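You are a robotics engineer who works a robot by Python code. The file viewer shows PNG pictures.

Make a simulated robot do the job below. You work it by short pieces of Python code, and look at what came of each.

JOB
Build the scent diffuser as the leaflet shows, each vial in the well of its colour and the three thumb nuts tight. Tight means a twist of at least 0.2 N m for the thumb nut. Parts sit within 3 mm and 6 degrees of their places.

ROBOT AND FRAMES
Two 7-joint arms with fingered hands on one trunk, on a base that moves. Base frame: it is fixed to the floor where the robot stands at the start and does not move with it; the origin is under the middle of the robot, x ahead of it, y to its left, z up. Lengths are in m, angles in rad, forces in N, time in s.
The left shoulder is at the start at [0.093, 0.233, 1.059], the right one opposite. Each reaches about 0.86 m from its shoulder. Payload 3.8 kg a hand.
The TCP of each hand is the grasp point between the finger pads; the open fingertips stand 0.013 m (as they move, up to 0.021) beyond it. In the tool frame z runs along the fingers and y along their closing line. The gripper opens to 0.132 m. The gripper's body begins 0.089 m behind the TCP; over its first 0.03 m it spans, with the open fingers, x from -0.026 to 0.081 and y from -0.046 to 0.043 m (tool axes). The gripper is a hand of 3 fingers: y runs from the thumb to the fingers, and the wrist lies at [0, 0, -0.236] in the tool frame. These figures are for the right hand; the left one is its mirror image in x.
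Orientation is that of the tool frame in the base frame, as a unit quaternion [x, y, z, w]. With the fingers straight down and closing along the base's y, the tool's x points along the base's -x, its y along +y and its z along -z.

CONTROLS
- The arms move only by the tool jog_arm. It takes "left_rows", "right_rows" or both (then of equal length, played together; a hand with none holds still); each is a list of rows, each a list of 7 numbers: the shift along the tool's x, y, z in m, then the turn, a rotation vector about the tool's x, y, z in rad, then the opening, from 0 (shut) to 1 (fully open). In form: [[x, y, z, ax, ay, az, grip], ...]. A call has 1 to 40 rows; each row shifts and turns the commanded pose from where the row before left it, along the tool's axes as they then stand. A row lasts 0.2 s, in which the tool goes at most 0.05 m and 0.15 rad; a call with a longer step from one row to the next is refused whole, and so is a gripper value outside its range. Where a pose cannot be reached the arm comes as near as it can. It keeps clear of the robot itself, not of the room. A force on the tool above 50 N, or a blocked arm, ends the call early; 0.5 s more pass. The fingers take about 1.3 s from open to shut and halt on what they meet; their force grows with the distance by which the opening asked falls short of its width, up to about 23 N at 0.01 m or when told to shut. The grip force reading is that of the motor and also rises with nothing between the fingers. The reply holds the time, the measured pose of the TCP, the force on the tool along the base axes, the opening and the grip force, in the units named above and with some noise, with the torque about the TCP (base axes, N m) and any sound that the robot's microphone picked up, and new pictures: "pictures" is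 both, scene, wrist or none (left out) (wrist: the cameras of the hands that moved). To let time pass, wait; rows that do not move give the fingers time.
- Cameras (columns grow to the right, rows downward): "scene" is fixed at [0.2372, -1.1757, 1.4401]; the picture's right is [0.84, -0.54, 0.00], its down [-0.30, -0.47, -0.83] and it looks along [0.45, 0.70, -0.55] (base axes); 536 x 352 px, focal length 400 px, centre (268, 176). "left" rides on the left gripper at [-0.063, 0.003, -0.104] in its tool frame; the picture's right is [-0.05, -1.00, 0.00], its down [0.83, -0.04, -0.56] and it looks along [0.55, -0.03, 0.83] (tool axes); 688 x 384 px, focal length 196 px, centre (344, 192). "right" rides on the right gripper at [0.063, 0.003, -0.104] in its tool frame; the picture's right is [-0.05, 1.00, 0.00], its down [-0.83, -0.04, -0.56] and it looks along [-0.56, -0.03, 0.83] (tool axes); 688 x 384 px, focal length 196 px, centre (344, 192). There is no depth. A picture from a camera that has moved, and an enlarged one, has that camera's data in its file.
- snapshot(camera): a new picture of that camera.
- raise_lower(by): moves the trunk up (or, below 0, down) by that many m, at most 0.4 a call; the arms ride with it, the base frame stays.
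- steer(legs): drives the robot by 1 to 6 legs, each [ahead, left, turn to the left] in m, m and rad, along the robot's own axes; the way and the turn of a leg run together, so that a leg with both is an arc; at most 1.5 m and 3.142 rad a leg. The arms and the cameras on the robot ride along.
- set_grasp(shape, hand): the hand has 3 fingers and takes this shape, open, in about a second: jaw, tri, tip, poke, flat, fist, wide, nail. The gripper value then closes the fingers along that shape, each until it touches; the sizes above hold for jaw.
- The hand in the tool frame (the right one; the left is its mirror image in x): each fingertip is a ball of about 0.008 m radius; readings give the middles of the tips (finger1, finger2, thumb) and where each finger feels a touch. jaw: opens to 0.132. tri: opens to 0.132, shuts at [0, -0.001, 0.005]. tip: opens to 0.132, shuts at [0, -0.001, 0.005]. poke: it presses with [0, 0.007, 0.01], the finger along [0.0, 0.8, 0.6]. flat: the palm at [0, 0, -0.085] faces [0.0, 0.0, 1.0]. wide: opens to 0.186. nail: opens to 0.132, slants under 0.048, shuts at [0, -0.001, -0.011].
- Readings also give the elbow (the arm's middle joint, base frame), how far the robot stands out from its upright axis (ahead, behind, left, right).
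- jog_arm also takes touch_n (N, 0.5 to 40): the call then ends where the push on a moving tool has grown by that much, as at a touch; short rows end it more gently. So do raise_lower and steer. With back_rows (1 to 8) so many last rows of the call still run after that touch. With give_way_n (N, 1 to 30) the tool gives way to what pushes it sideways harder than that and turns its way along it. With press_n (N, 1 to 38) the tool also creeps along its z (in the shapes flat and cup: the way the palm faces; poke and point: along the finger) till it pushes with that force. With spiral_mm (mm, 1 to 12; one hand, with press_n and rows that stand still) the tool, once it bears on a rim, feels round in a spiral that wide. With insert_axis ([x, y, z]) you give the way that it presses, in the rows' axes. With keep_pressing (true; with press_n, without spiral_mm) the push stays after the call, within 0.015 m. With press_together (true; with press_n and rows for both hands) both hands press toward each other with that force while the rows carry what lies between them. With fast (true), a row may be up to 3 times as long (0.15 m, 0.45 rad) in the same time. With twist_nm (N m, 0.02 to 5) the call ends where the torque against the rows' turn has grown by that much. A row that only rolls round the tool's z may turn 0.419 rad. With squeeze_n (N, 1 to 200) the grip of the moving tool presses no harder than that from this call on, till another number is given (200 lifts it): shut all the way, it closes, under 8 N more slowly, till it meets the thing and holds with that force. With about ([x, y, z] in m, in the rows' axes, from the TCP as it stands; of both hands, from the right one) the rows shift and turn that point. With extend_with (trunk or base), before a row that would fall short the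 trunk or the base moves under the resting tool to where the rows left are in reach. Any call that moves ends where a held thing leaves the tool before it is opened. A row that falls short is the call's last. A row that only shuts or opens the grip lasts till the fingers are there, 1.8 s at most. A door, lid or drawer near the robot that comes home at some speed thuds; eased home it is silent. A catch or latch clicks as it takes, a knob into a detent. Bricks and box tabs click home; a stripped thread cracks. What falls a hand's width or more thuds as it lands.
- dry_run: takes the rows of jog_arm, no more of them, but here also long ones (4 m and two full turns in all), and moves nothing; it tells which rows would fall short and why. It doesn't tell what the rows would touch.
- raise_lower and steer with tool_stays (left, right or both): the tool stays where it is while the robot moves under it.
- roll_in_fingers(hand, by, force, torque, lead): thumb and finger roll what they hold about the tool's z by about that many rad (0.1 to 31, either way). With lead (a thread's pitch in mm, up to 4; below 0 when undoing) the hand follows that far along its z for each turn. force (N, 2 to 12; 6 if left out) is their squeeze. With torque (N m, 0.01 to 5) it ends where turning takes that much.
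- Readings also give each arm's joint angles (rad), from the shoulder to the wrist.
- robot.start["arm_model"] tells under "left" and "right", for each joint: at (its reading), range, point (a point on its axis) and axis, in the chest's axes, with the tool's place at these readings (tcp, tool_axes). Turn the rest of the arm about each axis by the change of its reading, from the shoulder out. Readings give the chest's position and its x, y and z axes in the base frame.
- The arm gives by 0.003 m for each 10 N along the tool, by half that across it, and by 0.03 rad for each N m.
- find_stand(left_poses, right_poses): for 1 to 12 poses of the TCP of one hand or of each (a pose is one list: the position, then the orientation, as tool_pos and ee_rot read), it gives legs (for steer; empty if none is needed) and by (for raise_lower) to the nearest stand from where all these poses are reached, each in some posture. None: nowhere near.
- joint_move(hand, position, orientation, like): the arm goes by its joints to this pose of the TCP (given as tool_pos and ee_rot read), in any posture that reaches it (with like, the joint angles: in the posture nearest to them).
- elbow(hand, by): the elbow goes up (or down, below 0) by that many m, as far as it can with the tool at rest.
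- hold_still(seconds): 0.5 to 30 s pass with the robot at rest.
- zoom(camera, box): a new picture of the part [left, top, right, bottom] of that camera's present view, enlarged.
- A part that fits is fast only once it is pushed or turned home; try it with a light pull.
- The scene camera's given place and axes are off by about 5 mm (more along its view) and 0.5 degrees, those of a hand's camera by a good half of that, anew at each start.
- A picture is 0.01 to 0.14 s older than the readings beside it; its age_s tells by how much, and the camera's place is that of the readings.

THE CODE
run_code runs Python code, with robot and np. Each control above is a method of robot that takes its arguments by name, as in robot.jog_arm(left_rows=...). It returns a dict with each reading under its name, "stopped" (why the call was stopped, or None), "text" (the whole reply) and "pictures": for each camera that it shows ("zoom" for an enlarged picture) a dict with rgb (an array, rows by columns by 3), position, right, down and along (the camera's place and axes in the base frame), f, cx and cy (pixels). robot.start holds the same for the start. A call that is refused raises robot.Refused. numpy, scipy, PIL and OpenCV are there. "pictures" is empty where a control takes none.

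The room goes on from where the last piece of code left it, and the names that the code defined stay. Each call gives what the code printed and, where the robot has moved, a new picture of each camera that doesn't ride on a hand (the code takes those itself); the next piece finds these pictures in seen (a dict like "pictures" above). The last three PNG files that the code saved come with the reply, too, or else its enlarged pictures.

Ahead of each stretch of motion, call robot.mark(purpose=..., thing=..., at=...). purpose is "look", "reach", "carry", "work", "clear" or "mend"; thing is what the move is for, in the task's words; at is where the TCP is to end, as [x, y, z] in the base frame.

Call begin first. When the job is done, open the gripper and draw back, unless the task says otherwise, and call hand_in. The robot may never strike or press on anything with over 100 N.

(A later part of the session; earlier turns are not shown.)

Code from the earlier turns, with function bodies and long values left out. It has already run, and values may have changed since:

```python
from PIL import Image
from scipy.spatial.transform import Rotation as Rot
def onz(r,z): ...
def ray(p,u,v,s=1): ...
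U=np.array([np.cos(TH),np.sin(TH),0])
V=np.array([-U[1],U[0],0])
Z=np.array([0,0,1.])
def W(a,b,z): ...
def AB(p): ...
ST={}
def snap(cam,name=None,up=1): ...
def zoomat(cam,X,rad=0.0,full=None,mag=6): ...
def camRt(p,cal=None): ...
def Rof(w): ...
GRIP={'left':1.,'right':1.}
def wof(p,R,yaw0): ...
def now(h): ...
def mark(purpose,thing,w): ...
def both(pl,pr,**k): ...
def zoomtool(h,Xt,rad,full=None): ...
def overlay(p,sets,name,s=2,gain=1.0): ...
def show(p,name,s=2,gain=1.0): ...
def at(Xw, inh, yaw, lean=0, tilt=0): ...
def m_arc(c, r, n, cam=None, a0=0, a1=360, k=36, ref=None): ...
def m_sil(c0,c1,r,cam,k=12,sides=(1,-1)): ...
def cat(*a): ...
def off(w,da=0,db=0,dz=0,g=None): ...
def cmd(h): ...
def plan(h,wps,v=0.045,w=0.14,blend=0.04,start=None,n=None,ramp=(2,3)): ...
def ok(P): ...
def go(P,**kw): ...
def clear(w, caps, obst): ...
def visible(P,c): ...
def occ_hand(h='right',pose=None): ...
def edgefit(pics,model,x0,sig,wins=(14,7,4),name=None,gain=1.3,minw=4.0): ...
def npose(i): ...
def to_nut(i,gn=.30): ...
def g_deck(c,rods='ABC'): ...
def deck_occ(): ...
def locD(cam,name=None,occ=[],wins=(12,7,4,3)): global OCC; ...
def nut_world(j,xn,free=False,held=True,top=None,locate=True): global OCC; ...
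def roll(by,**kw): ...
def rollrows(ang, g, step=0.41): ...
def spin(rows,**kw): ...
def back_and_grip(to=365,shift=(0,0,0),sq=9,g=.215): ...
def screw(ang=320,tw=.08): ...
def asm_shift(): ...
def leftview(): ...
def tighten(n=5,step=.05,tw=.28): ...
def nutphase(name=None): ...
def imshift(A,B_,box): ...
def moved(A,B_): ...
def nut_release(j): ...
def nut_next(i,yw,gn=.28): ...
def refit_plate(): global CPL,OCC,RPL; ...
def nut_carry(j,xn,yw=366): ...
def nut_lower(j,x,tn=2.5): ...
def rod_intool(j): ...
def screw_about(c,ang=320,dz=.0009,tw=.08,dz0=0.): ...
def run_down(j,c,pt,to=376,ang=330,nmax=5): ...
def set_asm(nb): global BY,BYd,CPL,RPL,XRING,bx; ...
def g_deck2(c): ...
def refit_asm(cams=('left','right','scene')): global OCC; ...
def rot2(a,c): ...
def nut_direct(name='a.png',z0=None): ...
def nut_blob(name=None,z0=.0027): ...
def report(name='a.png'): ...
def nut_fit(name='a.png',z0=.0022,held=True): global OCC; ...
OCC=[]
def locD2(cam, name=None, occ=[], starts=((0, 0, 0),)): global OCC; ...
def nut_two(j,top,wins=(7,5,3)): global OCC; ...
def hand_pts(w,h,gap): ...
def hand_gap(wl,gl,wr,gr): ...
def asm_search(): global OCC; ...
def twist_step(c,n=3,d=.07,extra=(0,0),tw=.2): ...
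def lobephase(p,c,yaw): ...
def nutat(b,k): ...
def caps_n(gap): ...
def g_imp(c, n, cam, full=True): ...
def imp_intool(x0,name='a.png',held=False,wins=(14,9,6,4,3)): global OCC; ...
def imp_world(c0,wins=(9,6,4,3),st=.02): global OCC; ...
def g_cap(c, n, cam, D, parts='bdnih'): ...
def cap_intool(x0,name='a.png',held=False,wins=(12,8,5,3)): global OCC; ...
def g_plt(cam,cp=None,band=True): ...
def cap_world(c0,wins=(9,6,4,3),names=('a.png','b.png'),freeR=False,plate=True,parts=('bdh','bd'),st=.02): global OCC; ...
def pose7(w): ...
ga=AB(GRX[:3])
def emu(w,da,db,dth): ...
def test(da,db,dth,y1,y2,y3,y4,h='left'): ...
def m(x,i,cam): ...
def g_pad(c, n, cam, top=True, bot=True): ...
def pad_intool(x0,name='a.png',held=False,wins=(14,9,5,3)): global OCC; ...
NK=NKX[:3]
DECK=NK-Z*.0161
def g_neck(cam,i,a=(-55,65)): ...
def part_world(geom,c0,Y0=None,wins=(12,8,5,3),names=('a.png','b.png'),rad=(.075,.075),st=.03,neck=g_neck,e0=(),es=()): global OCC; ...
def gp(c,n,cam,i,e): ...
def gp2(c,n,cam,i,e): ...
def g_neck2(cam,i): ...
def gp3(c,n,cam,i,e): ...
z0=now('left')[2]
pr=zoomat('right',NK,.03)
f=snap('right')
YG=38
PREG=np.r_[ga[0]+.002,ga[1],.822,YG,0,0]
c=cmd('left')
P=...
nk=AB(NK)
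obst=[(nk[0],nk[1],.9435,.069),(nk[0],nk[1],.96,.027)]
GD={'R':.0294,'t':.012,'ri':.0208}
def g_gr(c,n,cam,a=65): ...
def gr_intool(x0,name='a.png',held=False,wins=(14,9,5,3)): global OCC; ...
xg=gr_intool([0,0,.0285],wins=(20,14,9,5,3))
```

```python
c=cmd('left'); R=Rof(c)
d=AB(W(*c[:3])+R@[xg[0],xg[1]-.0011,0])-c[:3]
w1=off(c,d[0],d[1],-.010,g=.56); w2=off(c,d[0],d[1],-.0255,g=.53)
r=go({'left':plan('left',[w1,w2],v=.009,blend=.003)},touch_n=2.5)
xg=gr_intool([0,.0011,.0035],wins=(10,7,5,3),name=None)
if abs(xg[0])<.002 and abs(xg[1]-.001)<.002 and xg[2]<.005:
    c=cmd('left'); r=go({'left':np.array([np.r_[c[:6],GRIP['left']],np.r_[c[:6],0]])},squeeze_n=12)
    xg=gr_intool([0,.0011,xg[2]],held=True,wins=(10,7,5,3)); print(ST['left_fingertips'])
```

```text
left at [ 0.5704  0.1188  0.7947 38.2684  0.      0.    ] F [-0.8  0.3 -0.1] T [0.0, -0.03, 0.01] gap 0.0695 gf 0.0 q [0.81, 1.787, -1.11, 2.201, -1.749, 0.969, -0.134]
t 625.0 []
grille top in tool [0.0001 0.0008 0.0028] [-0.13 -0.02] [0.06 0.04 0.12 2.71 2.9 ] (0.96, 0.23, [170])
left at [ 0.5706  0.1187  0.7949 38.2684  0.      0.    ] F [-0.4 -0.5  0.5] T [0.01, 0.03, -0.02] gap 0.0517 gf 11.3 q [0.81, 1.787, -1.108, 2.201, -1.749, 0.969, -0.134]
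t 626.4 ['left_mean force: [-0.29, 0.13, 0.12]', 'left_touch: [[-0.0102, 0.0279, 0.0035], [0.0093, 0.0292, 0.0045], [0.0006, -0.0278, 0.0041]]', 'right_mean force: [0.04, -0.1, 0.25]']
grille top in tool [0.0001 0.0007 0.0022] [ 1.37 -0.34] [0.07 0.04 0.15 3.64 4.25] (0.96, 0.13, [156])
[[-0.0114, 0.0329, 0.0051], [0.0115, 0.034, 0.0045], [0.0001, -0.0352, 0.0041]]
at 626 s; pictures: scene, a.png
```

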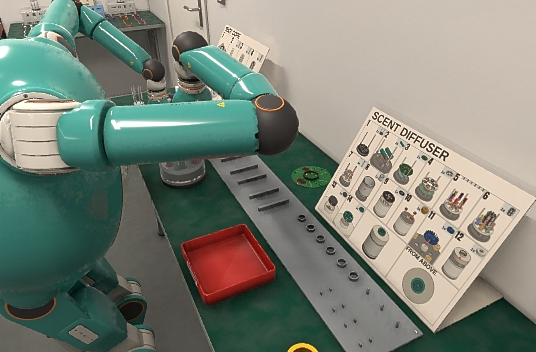

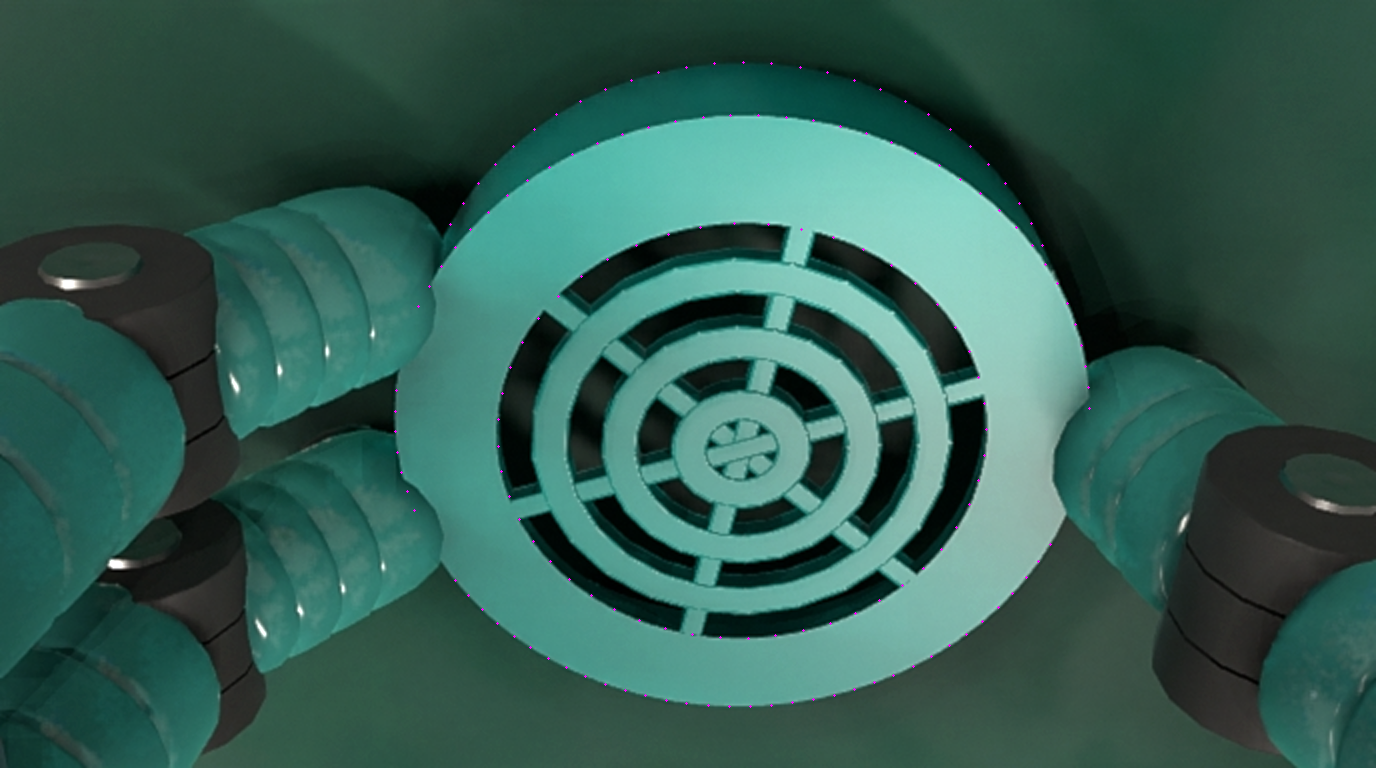

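```python
wq=np.r_[.5677,-.1281,.972,38.27,0,0]; nkr=AB(W(*wq[:3])+Rof(wq)@[-.0006,.0014,.0047])-[.0004,0,.0077]; print(nkr)
HOV=at(nkr+[0,0,.006+GD['t']],xg[:3],YG)
mark('carry','grille',off(HOV,0,0,-.016))
c=cmd('left')
P=plan('left',[off(c,0,0,.06),np.r_[.58,.06,.995,YG,0,0],np.r_[.577,-.06,1.0,YG,0,0],off(HOV,0,0,.016),HOV],v=.04,blend=.03,ramp=(3,4))
print(len(P),[round(clear(w,caps_n(.05)+[(np.array([0,-.025,.012]),np.array([0,.025,.012]),.004)],obst),3) for w in P])
r=go({'left':P})
xg=gr_intool(xg[:3],held=True,wins=(8,5,3),name=None)
def g_neck3(cam,i):
    G=[m_arc(DECK,.0682,Z,cam,-138 if i else 0,138 if i else 360,k=120),m_arc(DECK,.0262,Z,cam,-55 if i else -40,55 if i else 40,k=20)]
    if i==1: G+=[m_sil(DECK+Z*.003,NK-Z*.003,.0262,cam,k=8)]
    return cat(*G)
def gg(c,n,cam,i,e):
    G=[m_arc(c,GD['R'],n,cam,k=90),m_arc(c-n*GD['t'],GD['R'],n,cam,-68,68,k=40)]
    if i==0: G+=[m_arc(c,GD['ri'],n,cam,k=50)]
    else: G+=[m_sil(c-n*.002,c-n*.010,GD['R'],cam,k=8)]
    return cat(*G)
INH=xg[:3]
xw=part_world(gg,None,wins=(10,7,5,3),neck=g_neck3)
```

```text
[ 0.5669 -0.1266  0.9596]
15 [np.float64(0.127), np.float64(0.127), np.float64(0.127), np.float64(0.124), np.float64(0.113), np.float64(0.102), np.float64(0.098), np.float64(0.089), np.float64(0.061), np.float64(0.042), np.float64(0.032), np.float64(0.022), np.float64(0.019), np.float64(0.011), np.float64(0.004)]
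left at [ 0.569  -0.1277  0.9796 37.576   0.0791  0.1415] F [-0.1  0.2  0.6] T [0.0, 0.01, -0.02] gap 0.0516 gf 12.4 q [1.496, 1.173, -0.908, 2.424, -1.4, 1.7, 0.707]
t 629.6 ['left_touch: [[-0.0098, 0.0286, 0.004], [0.01, 0.029, 0.0052], [-0.0001, -0.0288, 0.0038]]']
grille top in tool [0.0001 0.0005 0.0024] [ 2.1  -0.36] [0.07 0.04 0.16 3.75 4.39] (0.92, 0.24, [156])
by hand [ 0.69 -0.8  19.6 ]
top - neck top [ 0.57 -0.85 19.41] tilt [-1.43 -1.52] [0.09 0.13 0.09 3.16 2.51] (0.86, 0.23, [232, 209]) views [-2.2  1.9 -0.2  0.6  0.1  0.1 -0.1  0.4 -1.6  1.3 -1.3 -1.4] dims []
at 630 s; pictures: scene, a.png, b.png
```

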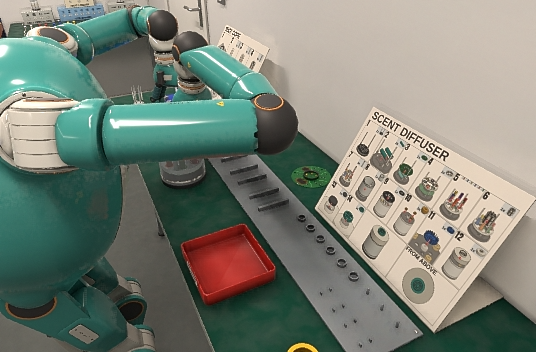

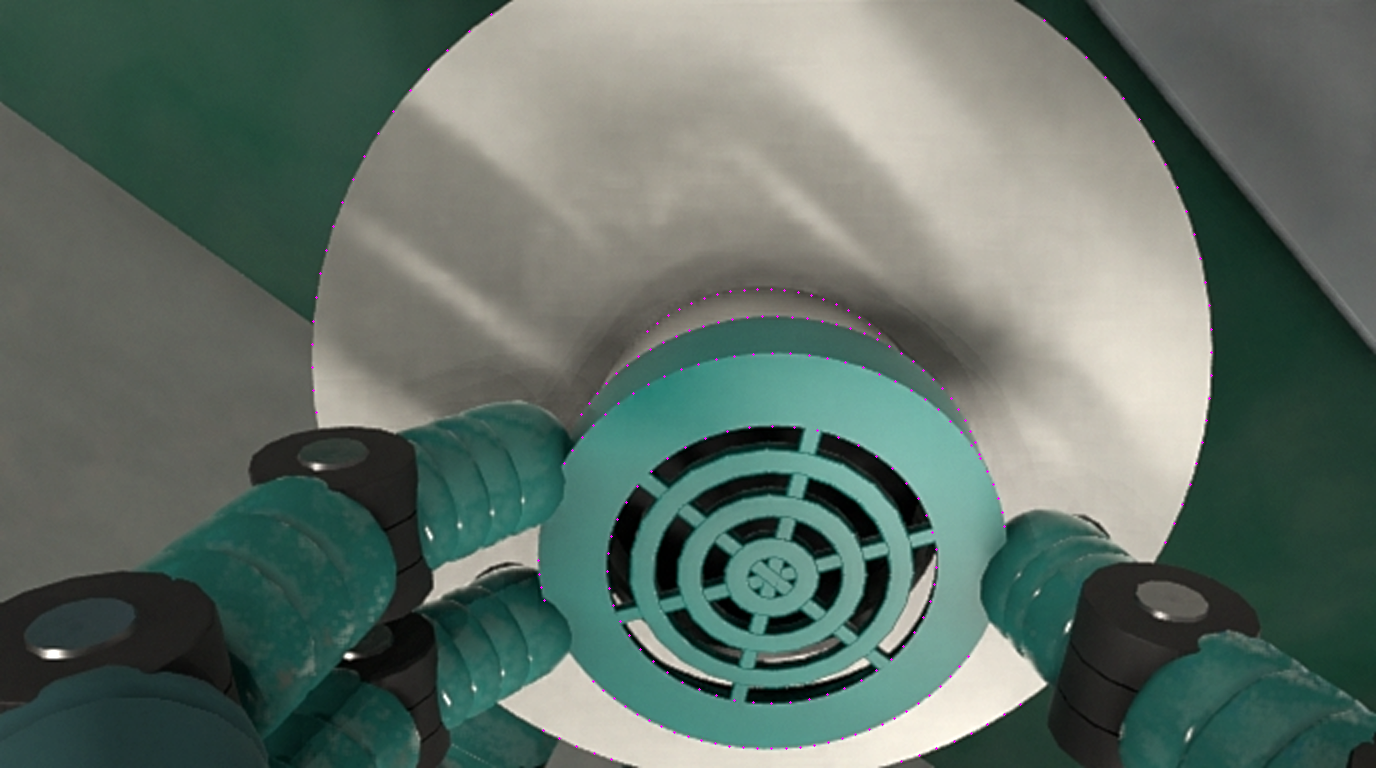

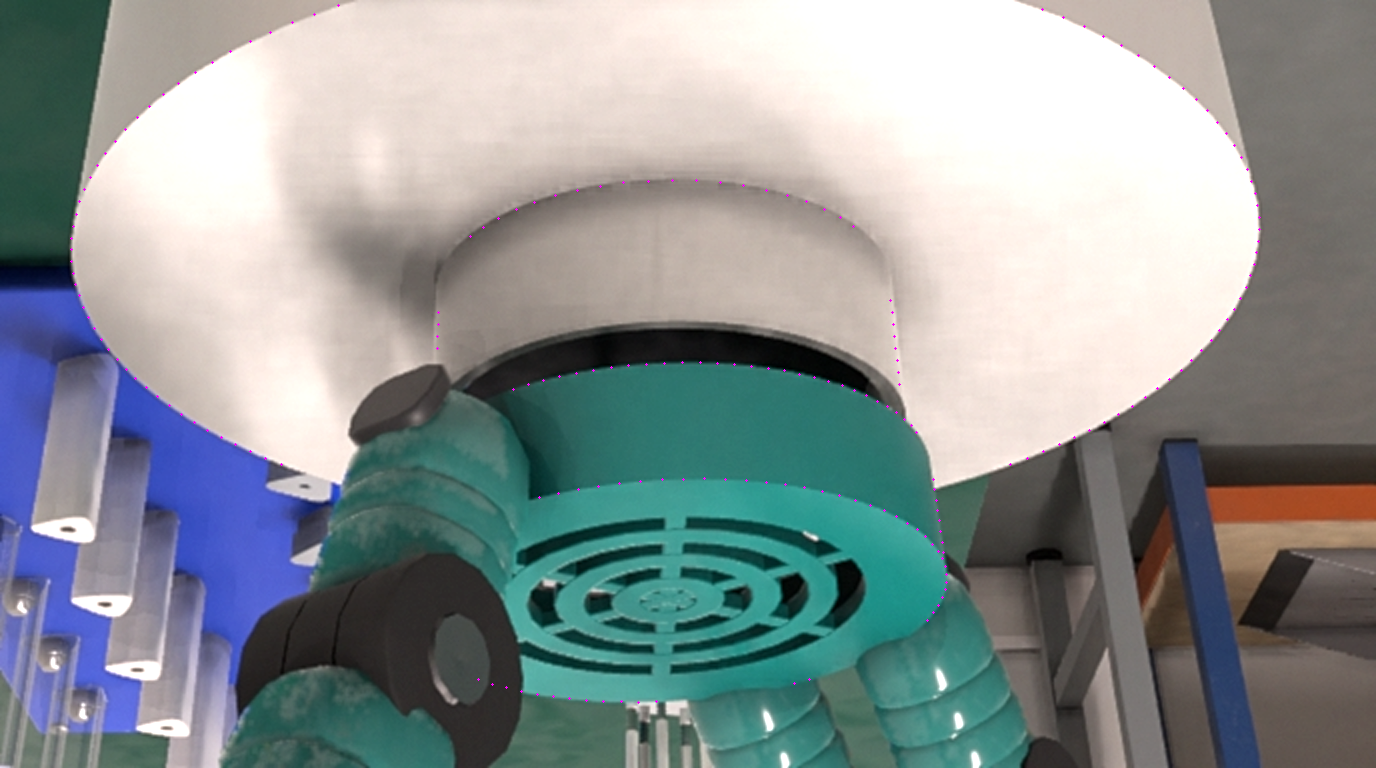

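```python
def fixpose(c,xw,inh,dz):
    n=Z+xw[3]*U+xw[4]*V; n/=np.linalg.norm(n); ax=np.cross(n,Z); Rc=Rot.from_rotvec(ax).as_matrix()
    R=Rof(c); p=W(*c[:3]); top=p+R@inh; e=xw[:3]-NK; top2=top-np.r_[e[:2],0]+Z*dz; R2=Rc@R
    return wof(top2-R2@inh,R2,c[3])
c=cmd('left'); w=fixpose(c,xw,xg[:3],-.005); print(c,w)
r=go({'left':plan('left',[w],v=.003,w=.02,ramp=(1,1))},touch_n=3)
xw=part_world(gg,NK+Z*.0144,wins=(8,5,3),neck=g_neck3)
```

```text
[ 0.5676 -0.1272  0.9798 37.9798 -0.002   0.0121] [ 0.5671 -0.1263  0.9748 37.9855  0.3164  2.0745]
left at [ 0.5672 -0.1262  0.9739 37.5806  0.273   1.9829] F [-0.8 -0.1 -0.5] T [-0.01, -0.02, 0.0] gap 0.0516 gf 12.6 q [1.461, 1.194, -0.901, 2.417, -1.401, 1.674, 0.672]
t 630.7 ['left_touch: [[-0.0101, 0.0275, 0.0046], [0.0092, 0.0289, 0.0045], [0.0005, -0.0282, 0.0039]]']
top - neck top [ 0.1   0.9  13.48] tilt [-0.27 -0.22] [0.09 0.12 0.09 3.21 2.37] (0.88, 0.23, [232, 204]) views [-1.1  1.9 -0.1  1.5  0.2  0.2 -0.   0.3 -1.7  1.1 -1.5 -1.6] dims []
at 631 s; pictures: scene, a.png, b.png
```

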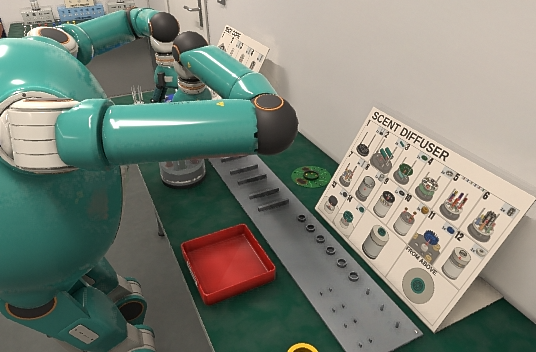

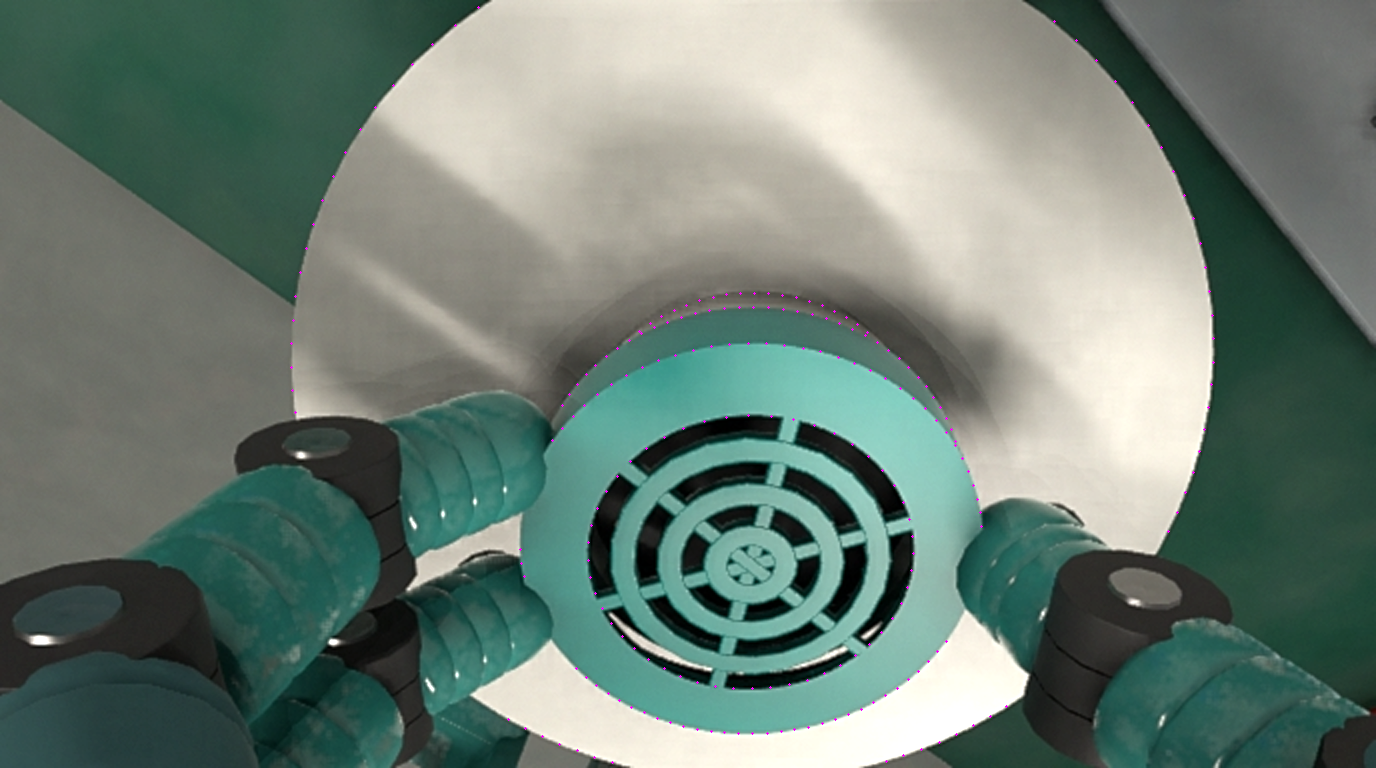

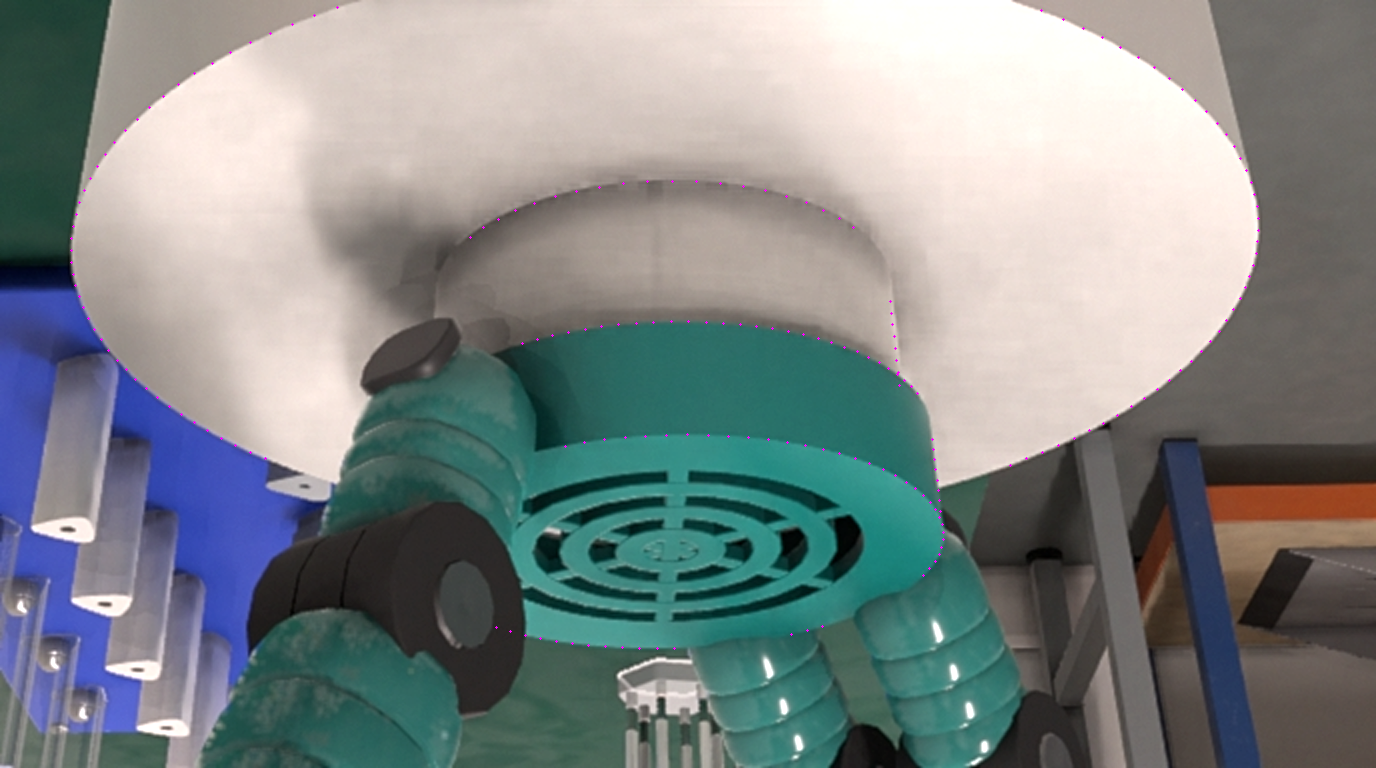

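```python
c=cmd('left'); z0=now('left')[2]
r=go({'left':plan('left',[off(c,-.0001,-.0008,-.0005),off(c,-.0001,-.0008,-.015)],v=.002,blend=.0003,ramp=(1,1))},touch_n=4)
dz=now('left')[2]-z0; print(dz)
def g_neck4(cam,i):
    G=[m_arc(DECK,.0682,Z,cam,-138 if i else 0,138 if i else 360,k=120)]
    if i==1: G+=[m_arc(DECK,.0262,Z,cam,-55,55,k=20)]
    return cat(*G)
xw=part_world(gg,NK+Z*(.0135+dz),wins=(12,8,5,3),neck=g_neck4)
```

```text
left at [ 0.5673 -0.1271  0.9631 37.5828  0.4145  1.9038] F [-0.2  0.9  1.7] T [-0.02, 0.01, -0.04] gap 0.0517 gf 11.6 q [1.438, 1.183, -0.918, 2.423, -1.44, 1.663, 0.674]
t 633.1 ['left_touch: [[-0.0099, 0.0282, 0.0039], [0.0092, 0.028, 0.0042], [0.0002, -0.0298, 0.0041]]', 'heard: snap', "stopped in row 9 (left hand): the force on the tool changed by as much as was asked; the commanded pose now lies on the row's line, as far along as the tool got"]
-0.010800000000000032
top - neck top [0.09 0.05 2.56] tilt [ 0.08 -0.05] [0.09 0.11 0.09 3.62 2.51] (0.94, 0.24, [214, 192]) views [-0.1  1.4 -0.1  1.4  0.8  0.6 -0.1  0.4 -1.6  1.3 -1.4 -1.5] dims []
at 633 s; pictures: scene, a.png, b.png
```

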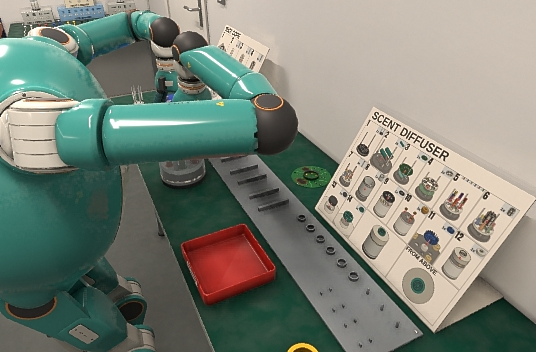

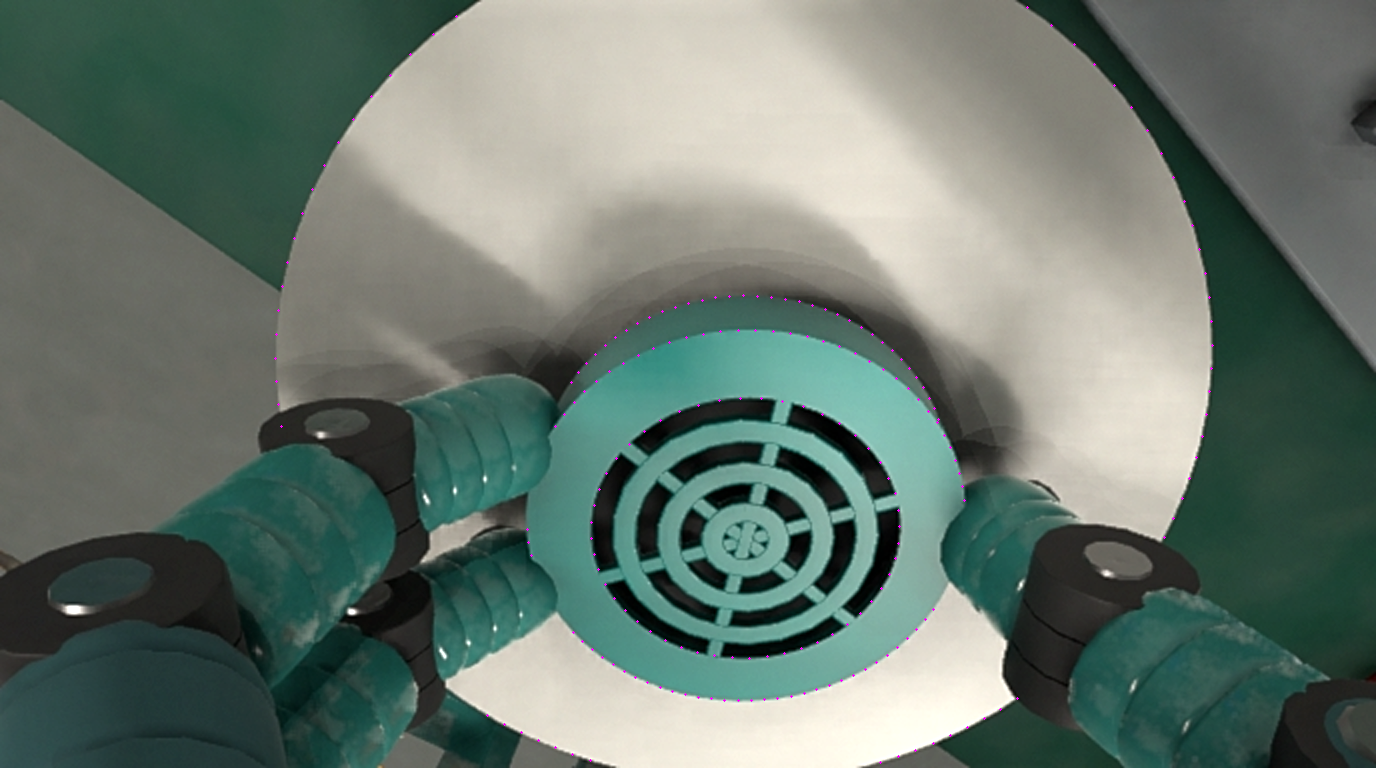

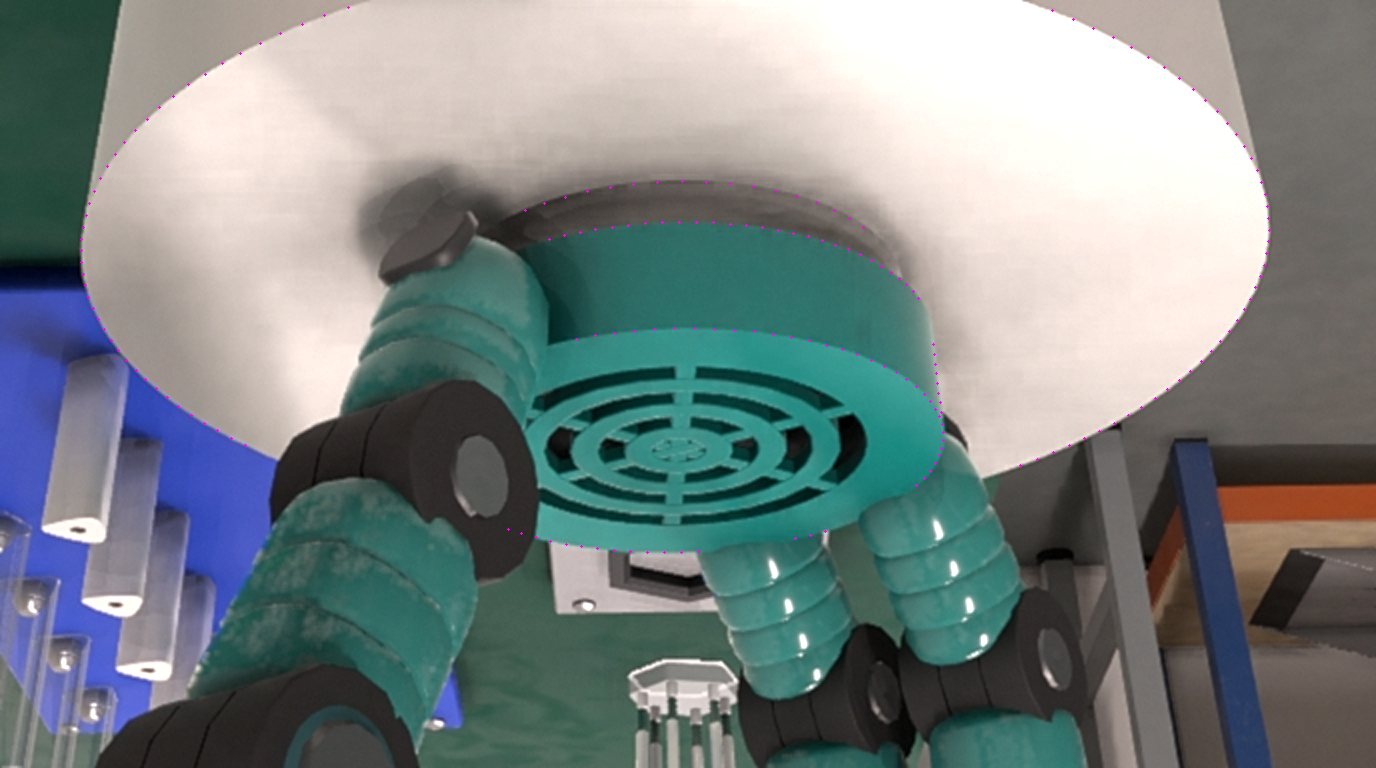

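```python
c=cmd('left')
ENDL=np.r_[.64,.05,1.02,45,0,12]; ENDR=np.r_[.575,-.35,1.02,92,0,-14]
mark('clear','grille',ENDL)
r=go({'left':np.array([np.r_[c[:6],0],off(c,0,0,.0005,g=.45),off(c,0,0,.001,g=.53)])},squeeze_n=200)
c=cmd('left')
P=both([off(c,0,0,.045,g=.65),np.r_[ENDL,1.]],[np.r_[ENDR,1.]],blend=.02)
nk=AB(NK); obst=[(nk[0],nk[1],.9435,.069),(nk[0],nk[1],.9625,.0295)]
print([round(float(clear(w,caps_n(w[6]*.132),obst)),3) for w in P['left']])
r=go(P)
Cm=np.r_[NK[:2],.875]
show(zoomat('left',Cm,.17),'a.png',gain=1.2); show(zoomat('right',Cm,.17),'b.png',gain=1.2); show(zoomat('scene',Cm,.16),'c.png')
```

```text
left at [ 0.5673 -0.1272  0.9631 37.5806  0.273   1.9829] F [ 0.  -0.2  0.4] T [0.02, -0.02, 0.04] gap 0.0685 gf 0.0 q [1.438, 1.183, -0.918, 2.423, -1.438, 1.663, 0.674]
t 634.5 []
[0.005, 0.011, 0.033, 0.042, 0.057, 0.074, 0.095, 0.111, 0.12]
left at [ 0.6395  0.0505  1.0196 44.7973  0.3091 11.917 ] F [-0.4 -0.5 -0.1] T [0.01, -0.04, 0.02] gap 0.1308 gf 0.0 q [1.21, 1.646, -0.716, 1.943, -1.152, 1.696, -0.077]
right at [  0.5768  -0.3511   1.0215  91.9068   0.0668 -14.0713] F [ 0.1 -0.8  0.7] T [0.0, 0.02, -0.01] gap 0.1319 gf 0.1 q [1.635, 1.002, -0.923, 2.286, -1.36, 1.524, 1.607]
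t 636.6 []
at 637 s; pictures: scene, a.png, b.png, c.png
```

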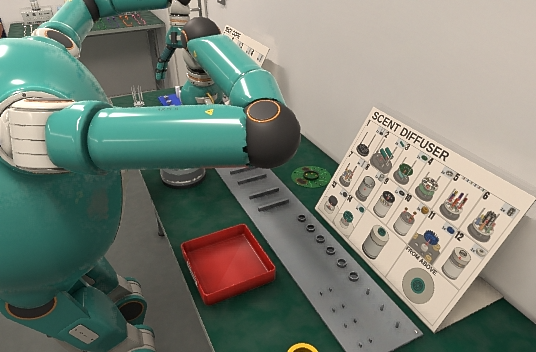

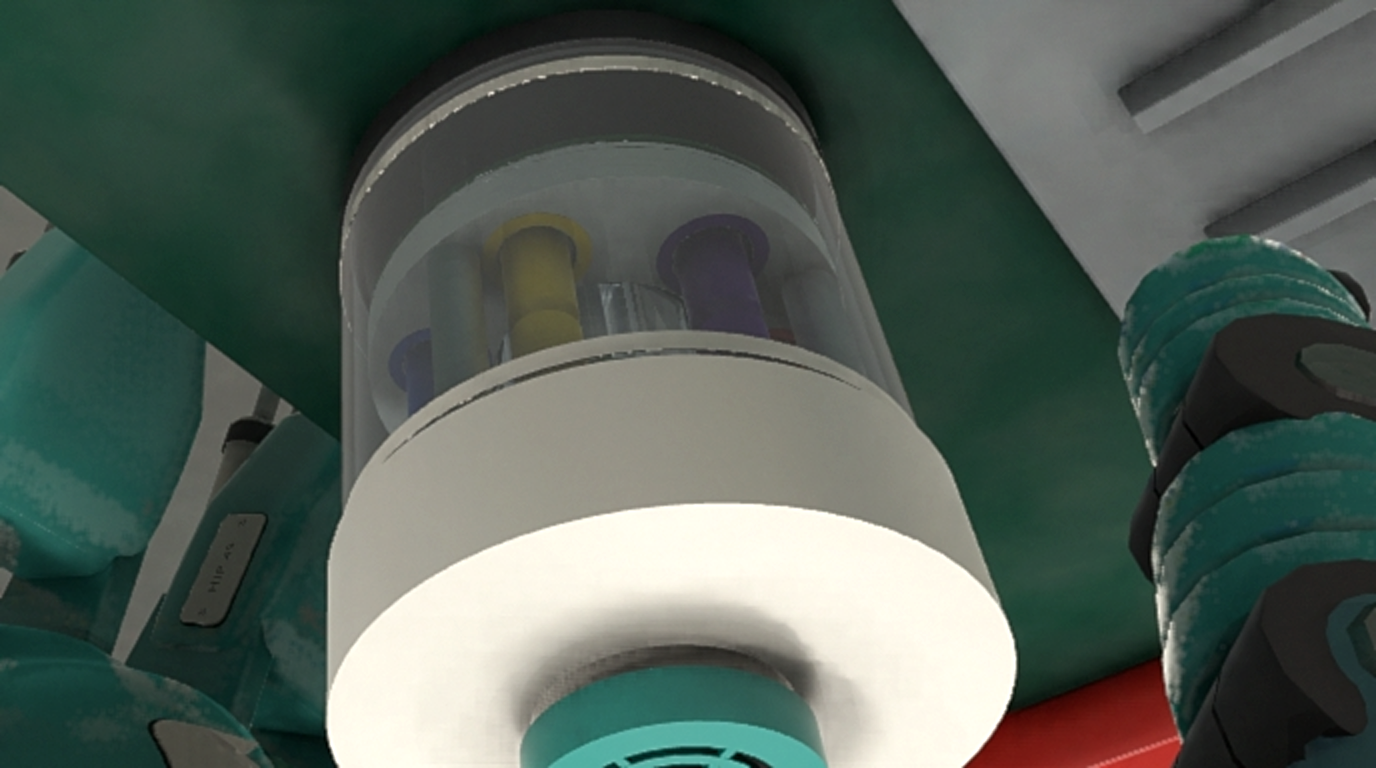

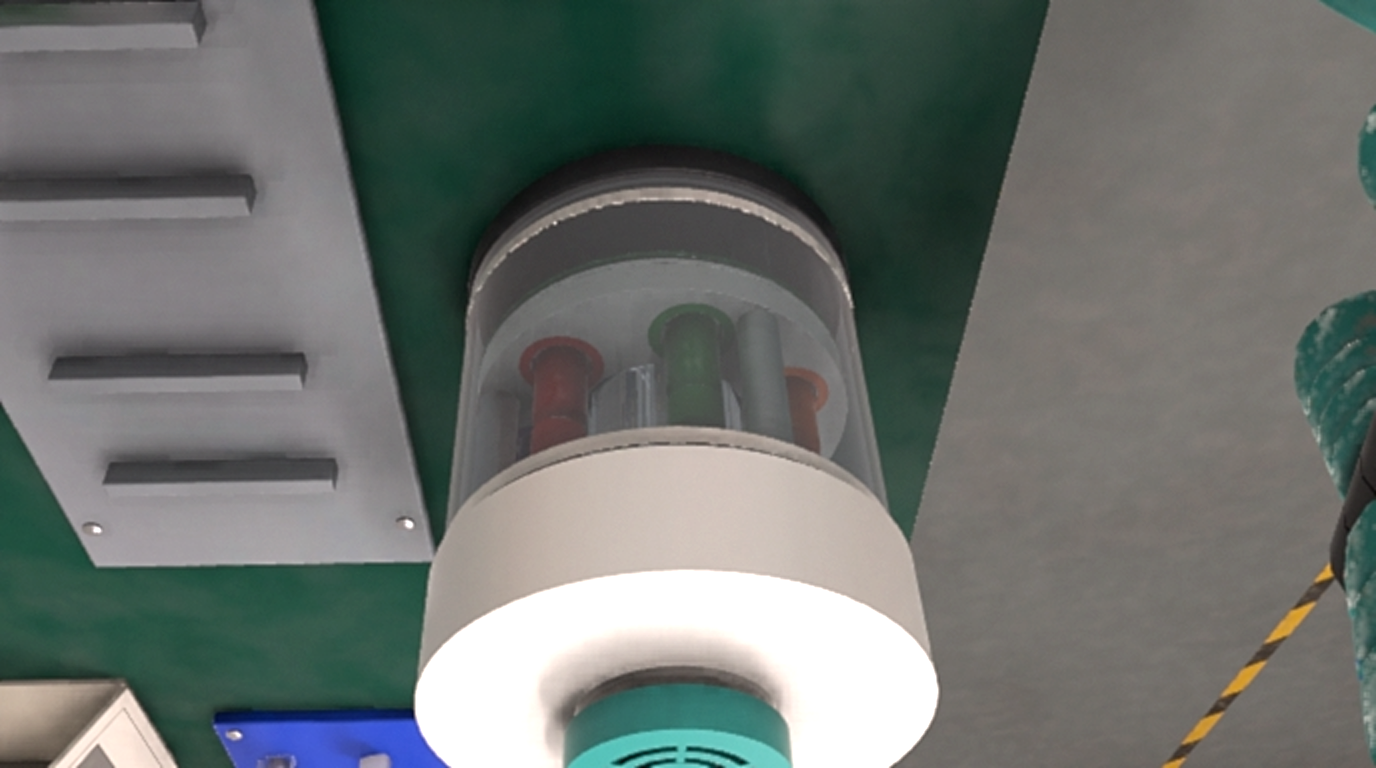

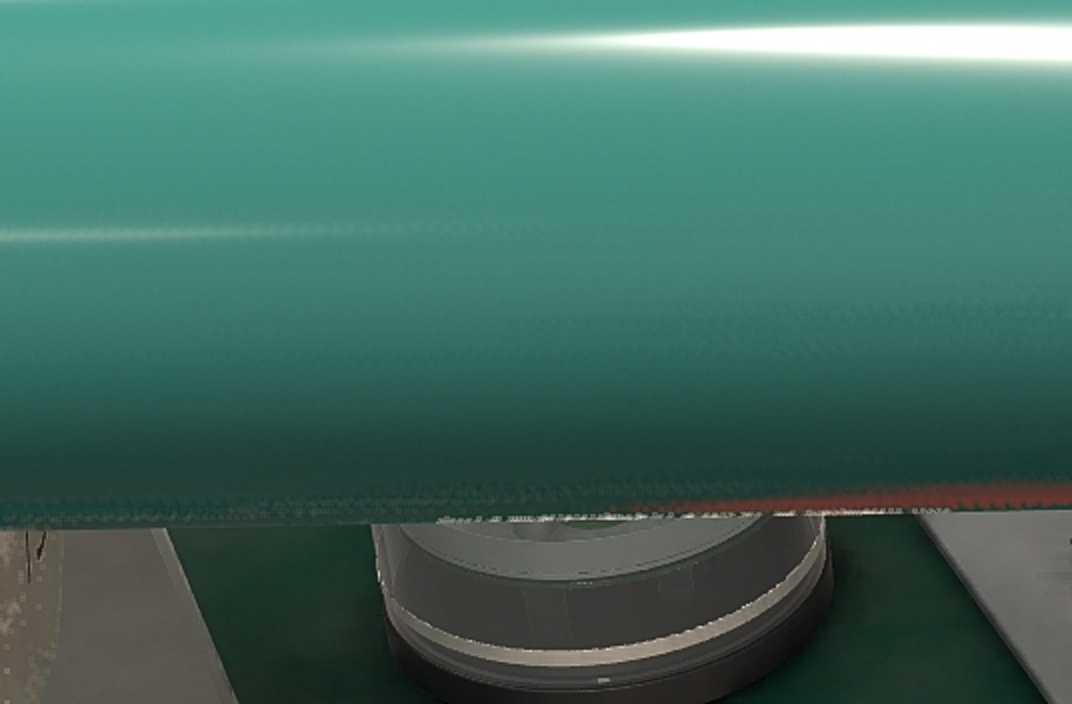

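```python
xw=part_world(gg,NK+Z*.0026,wins=(8,5,3),neck=g_neck4,names=(None,'a.png'))
s0=np.asarray(robot.start['pictures']['scene']['rgb']).astype('uint8'); s1=np.asarray(snap('scene')['rgb']).astype('uint8')
Image.fromarray(np.vstack([s0,s1])).resize((1072,1408),Image.LANCZOS).save('b.png')
Image.fromarray(np.vstack([np.asarray(snap(c)['rgb']).astype('uint8') for c in('left','right')])).resize((1204,1344),Image.LANCZOS).save('c.png')
```

```text
top - neck top [0.01 0.01 2.51] tilt [0.03 0.01] [0.07 0.09 0.05 2.18 1.83] (0.94, 0.05, [300, 286]) views [ 0.1  2.3  0.5 -0.6  1.1  1.3 -0.1 -0.5 -1.3  0.6 -1.3 -1.5] dims []
at 637 s; pictures: a.png, b.png, c.png
```

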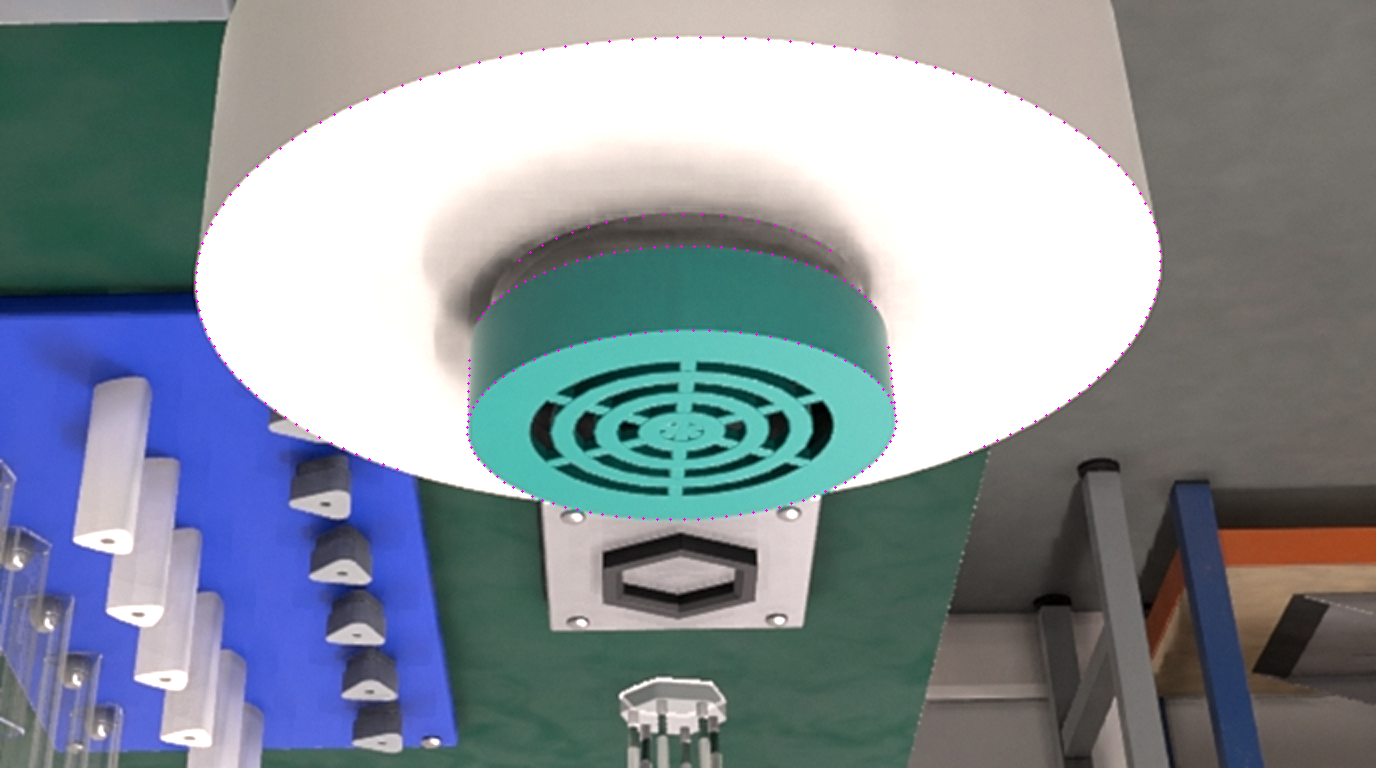

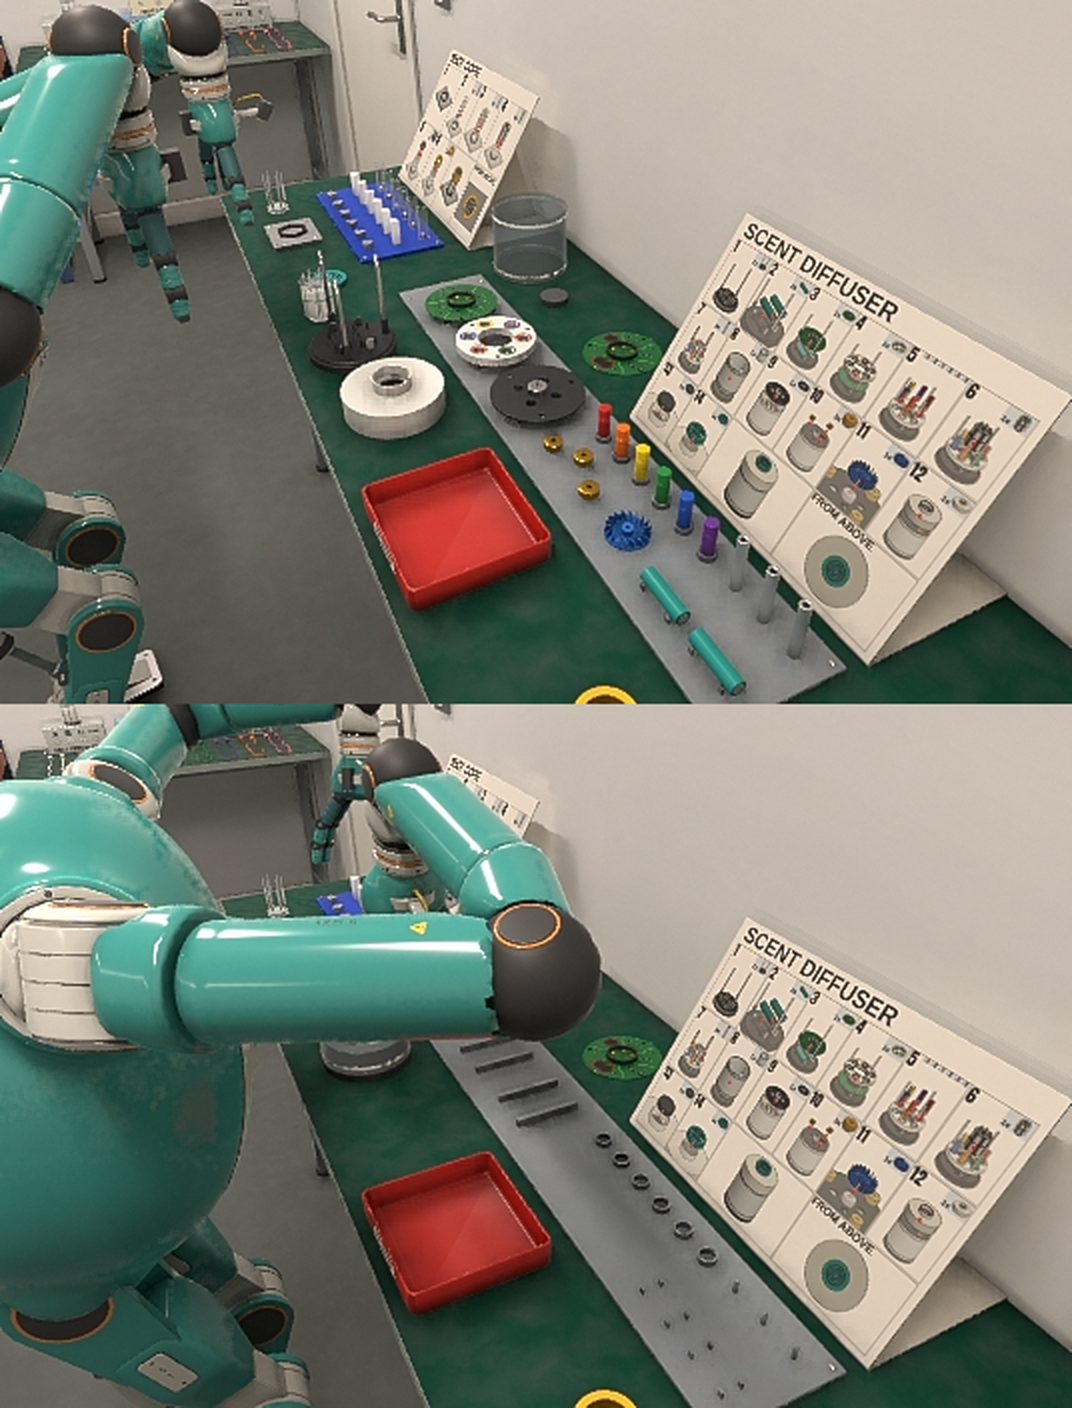

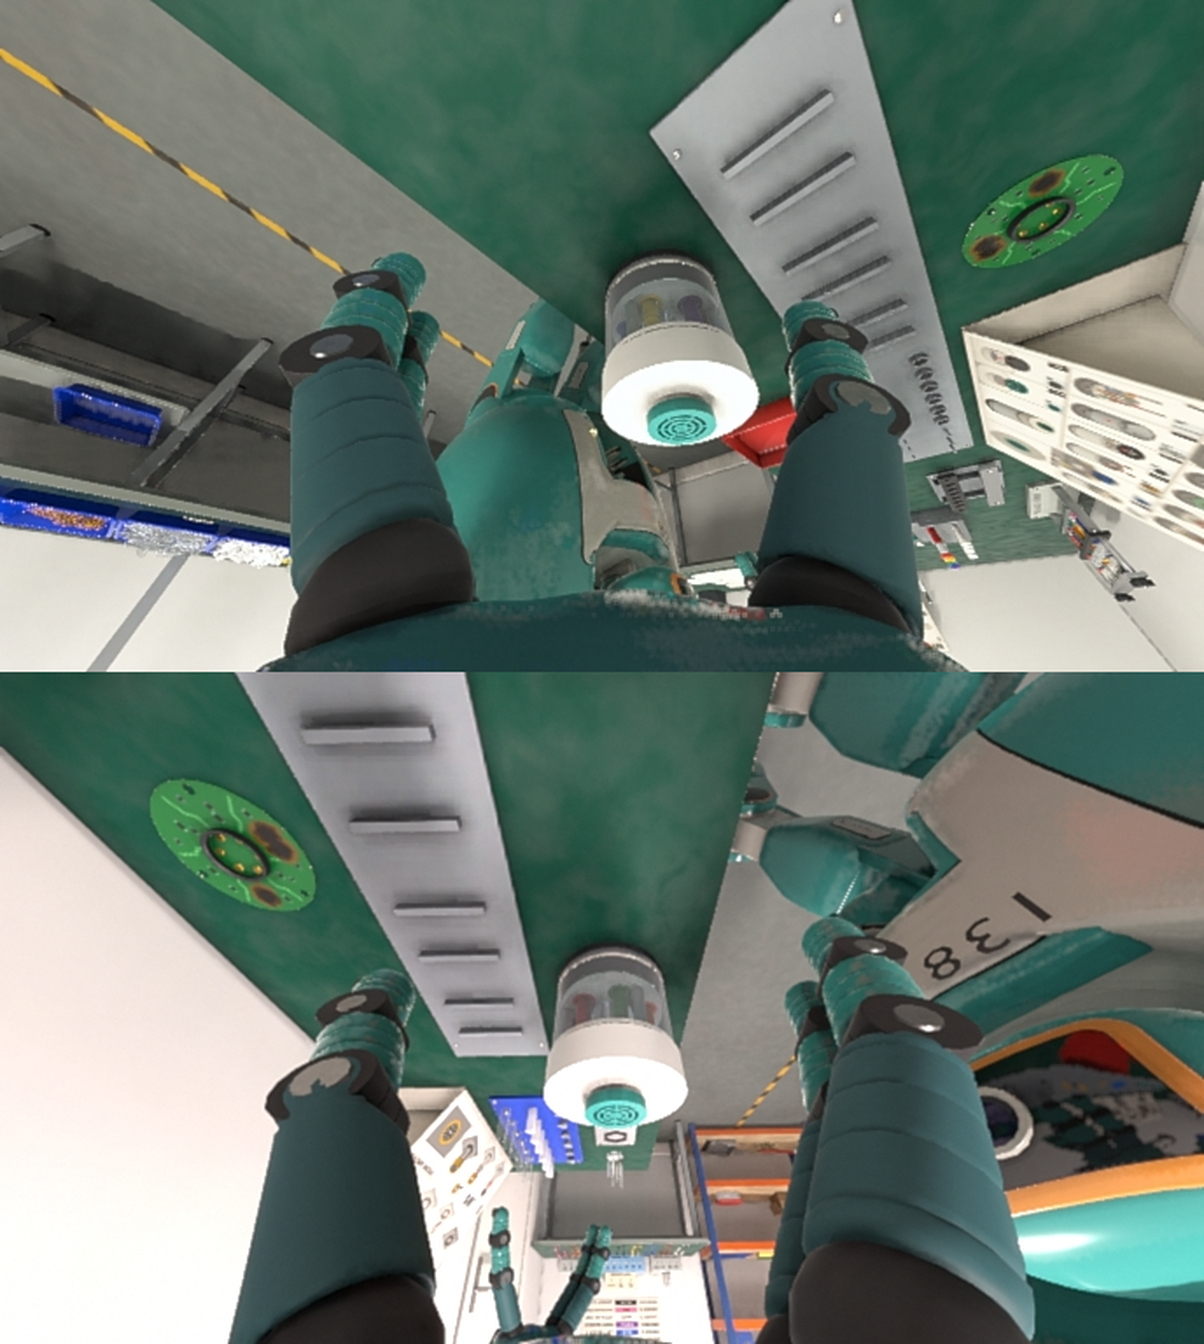

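Request:
hand_in()

```text
Handed in.
```

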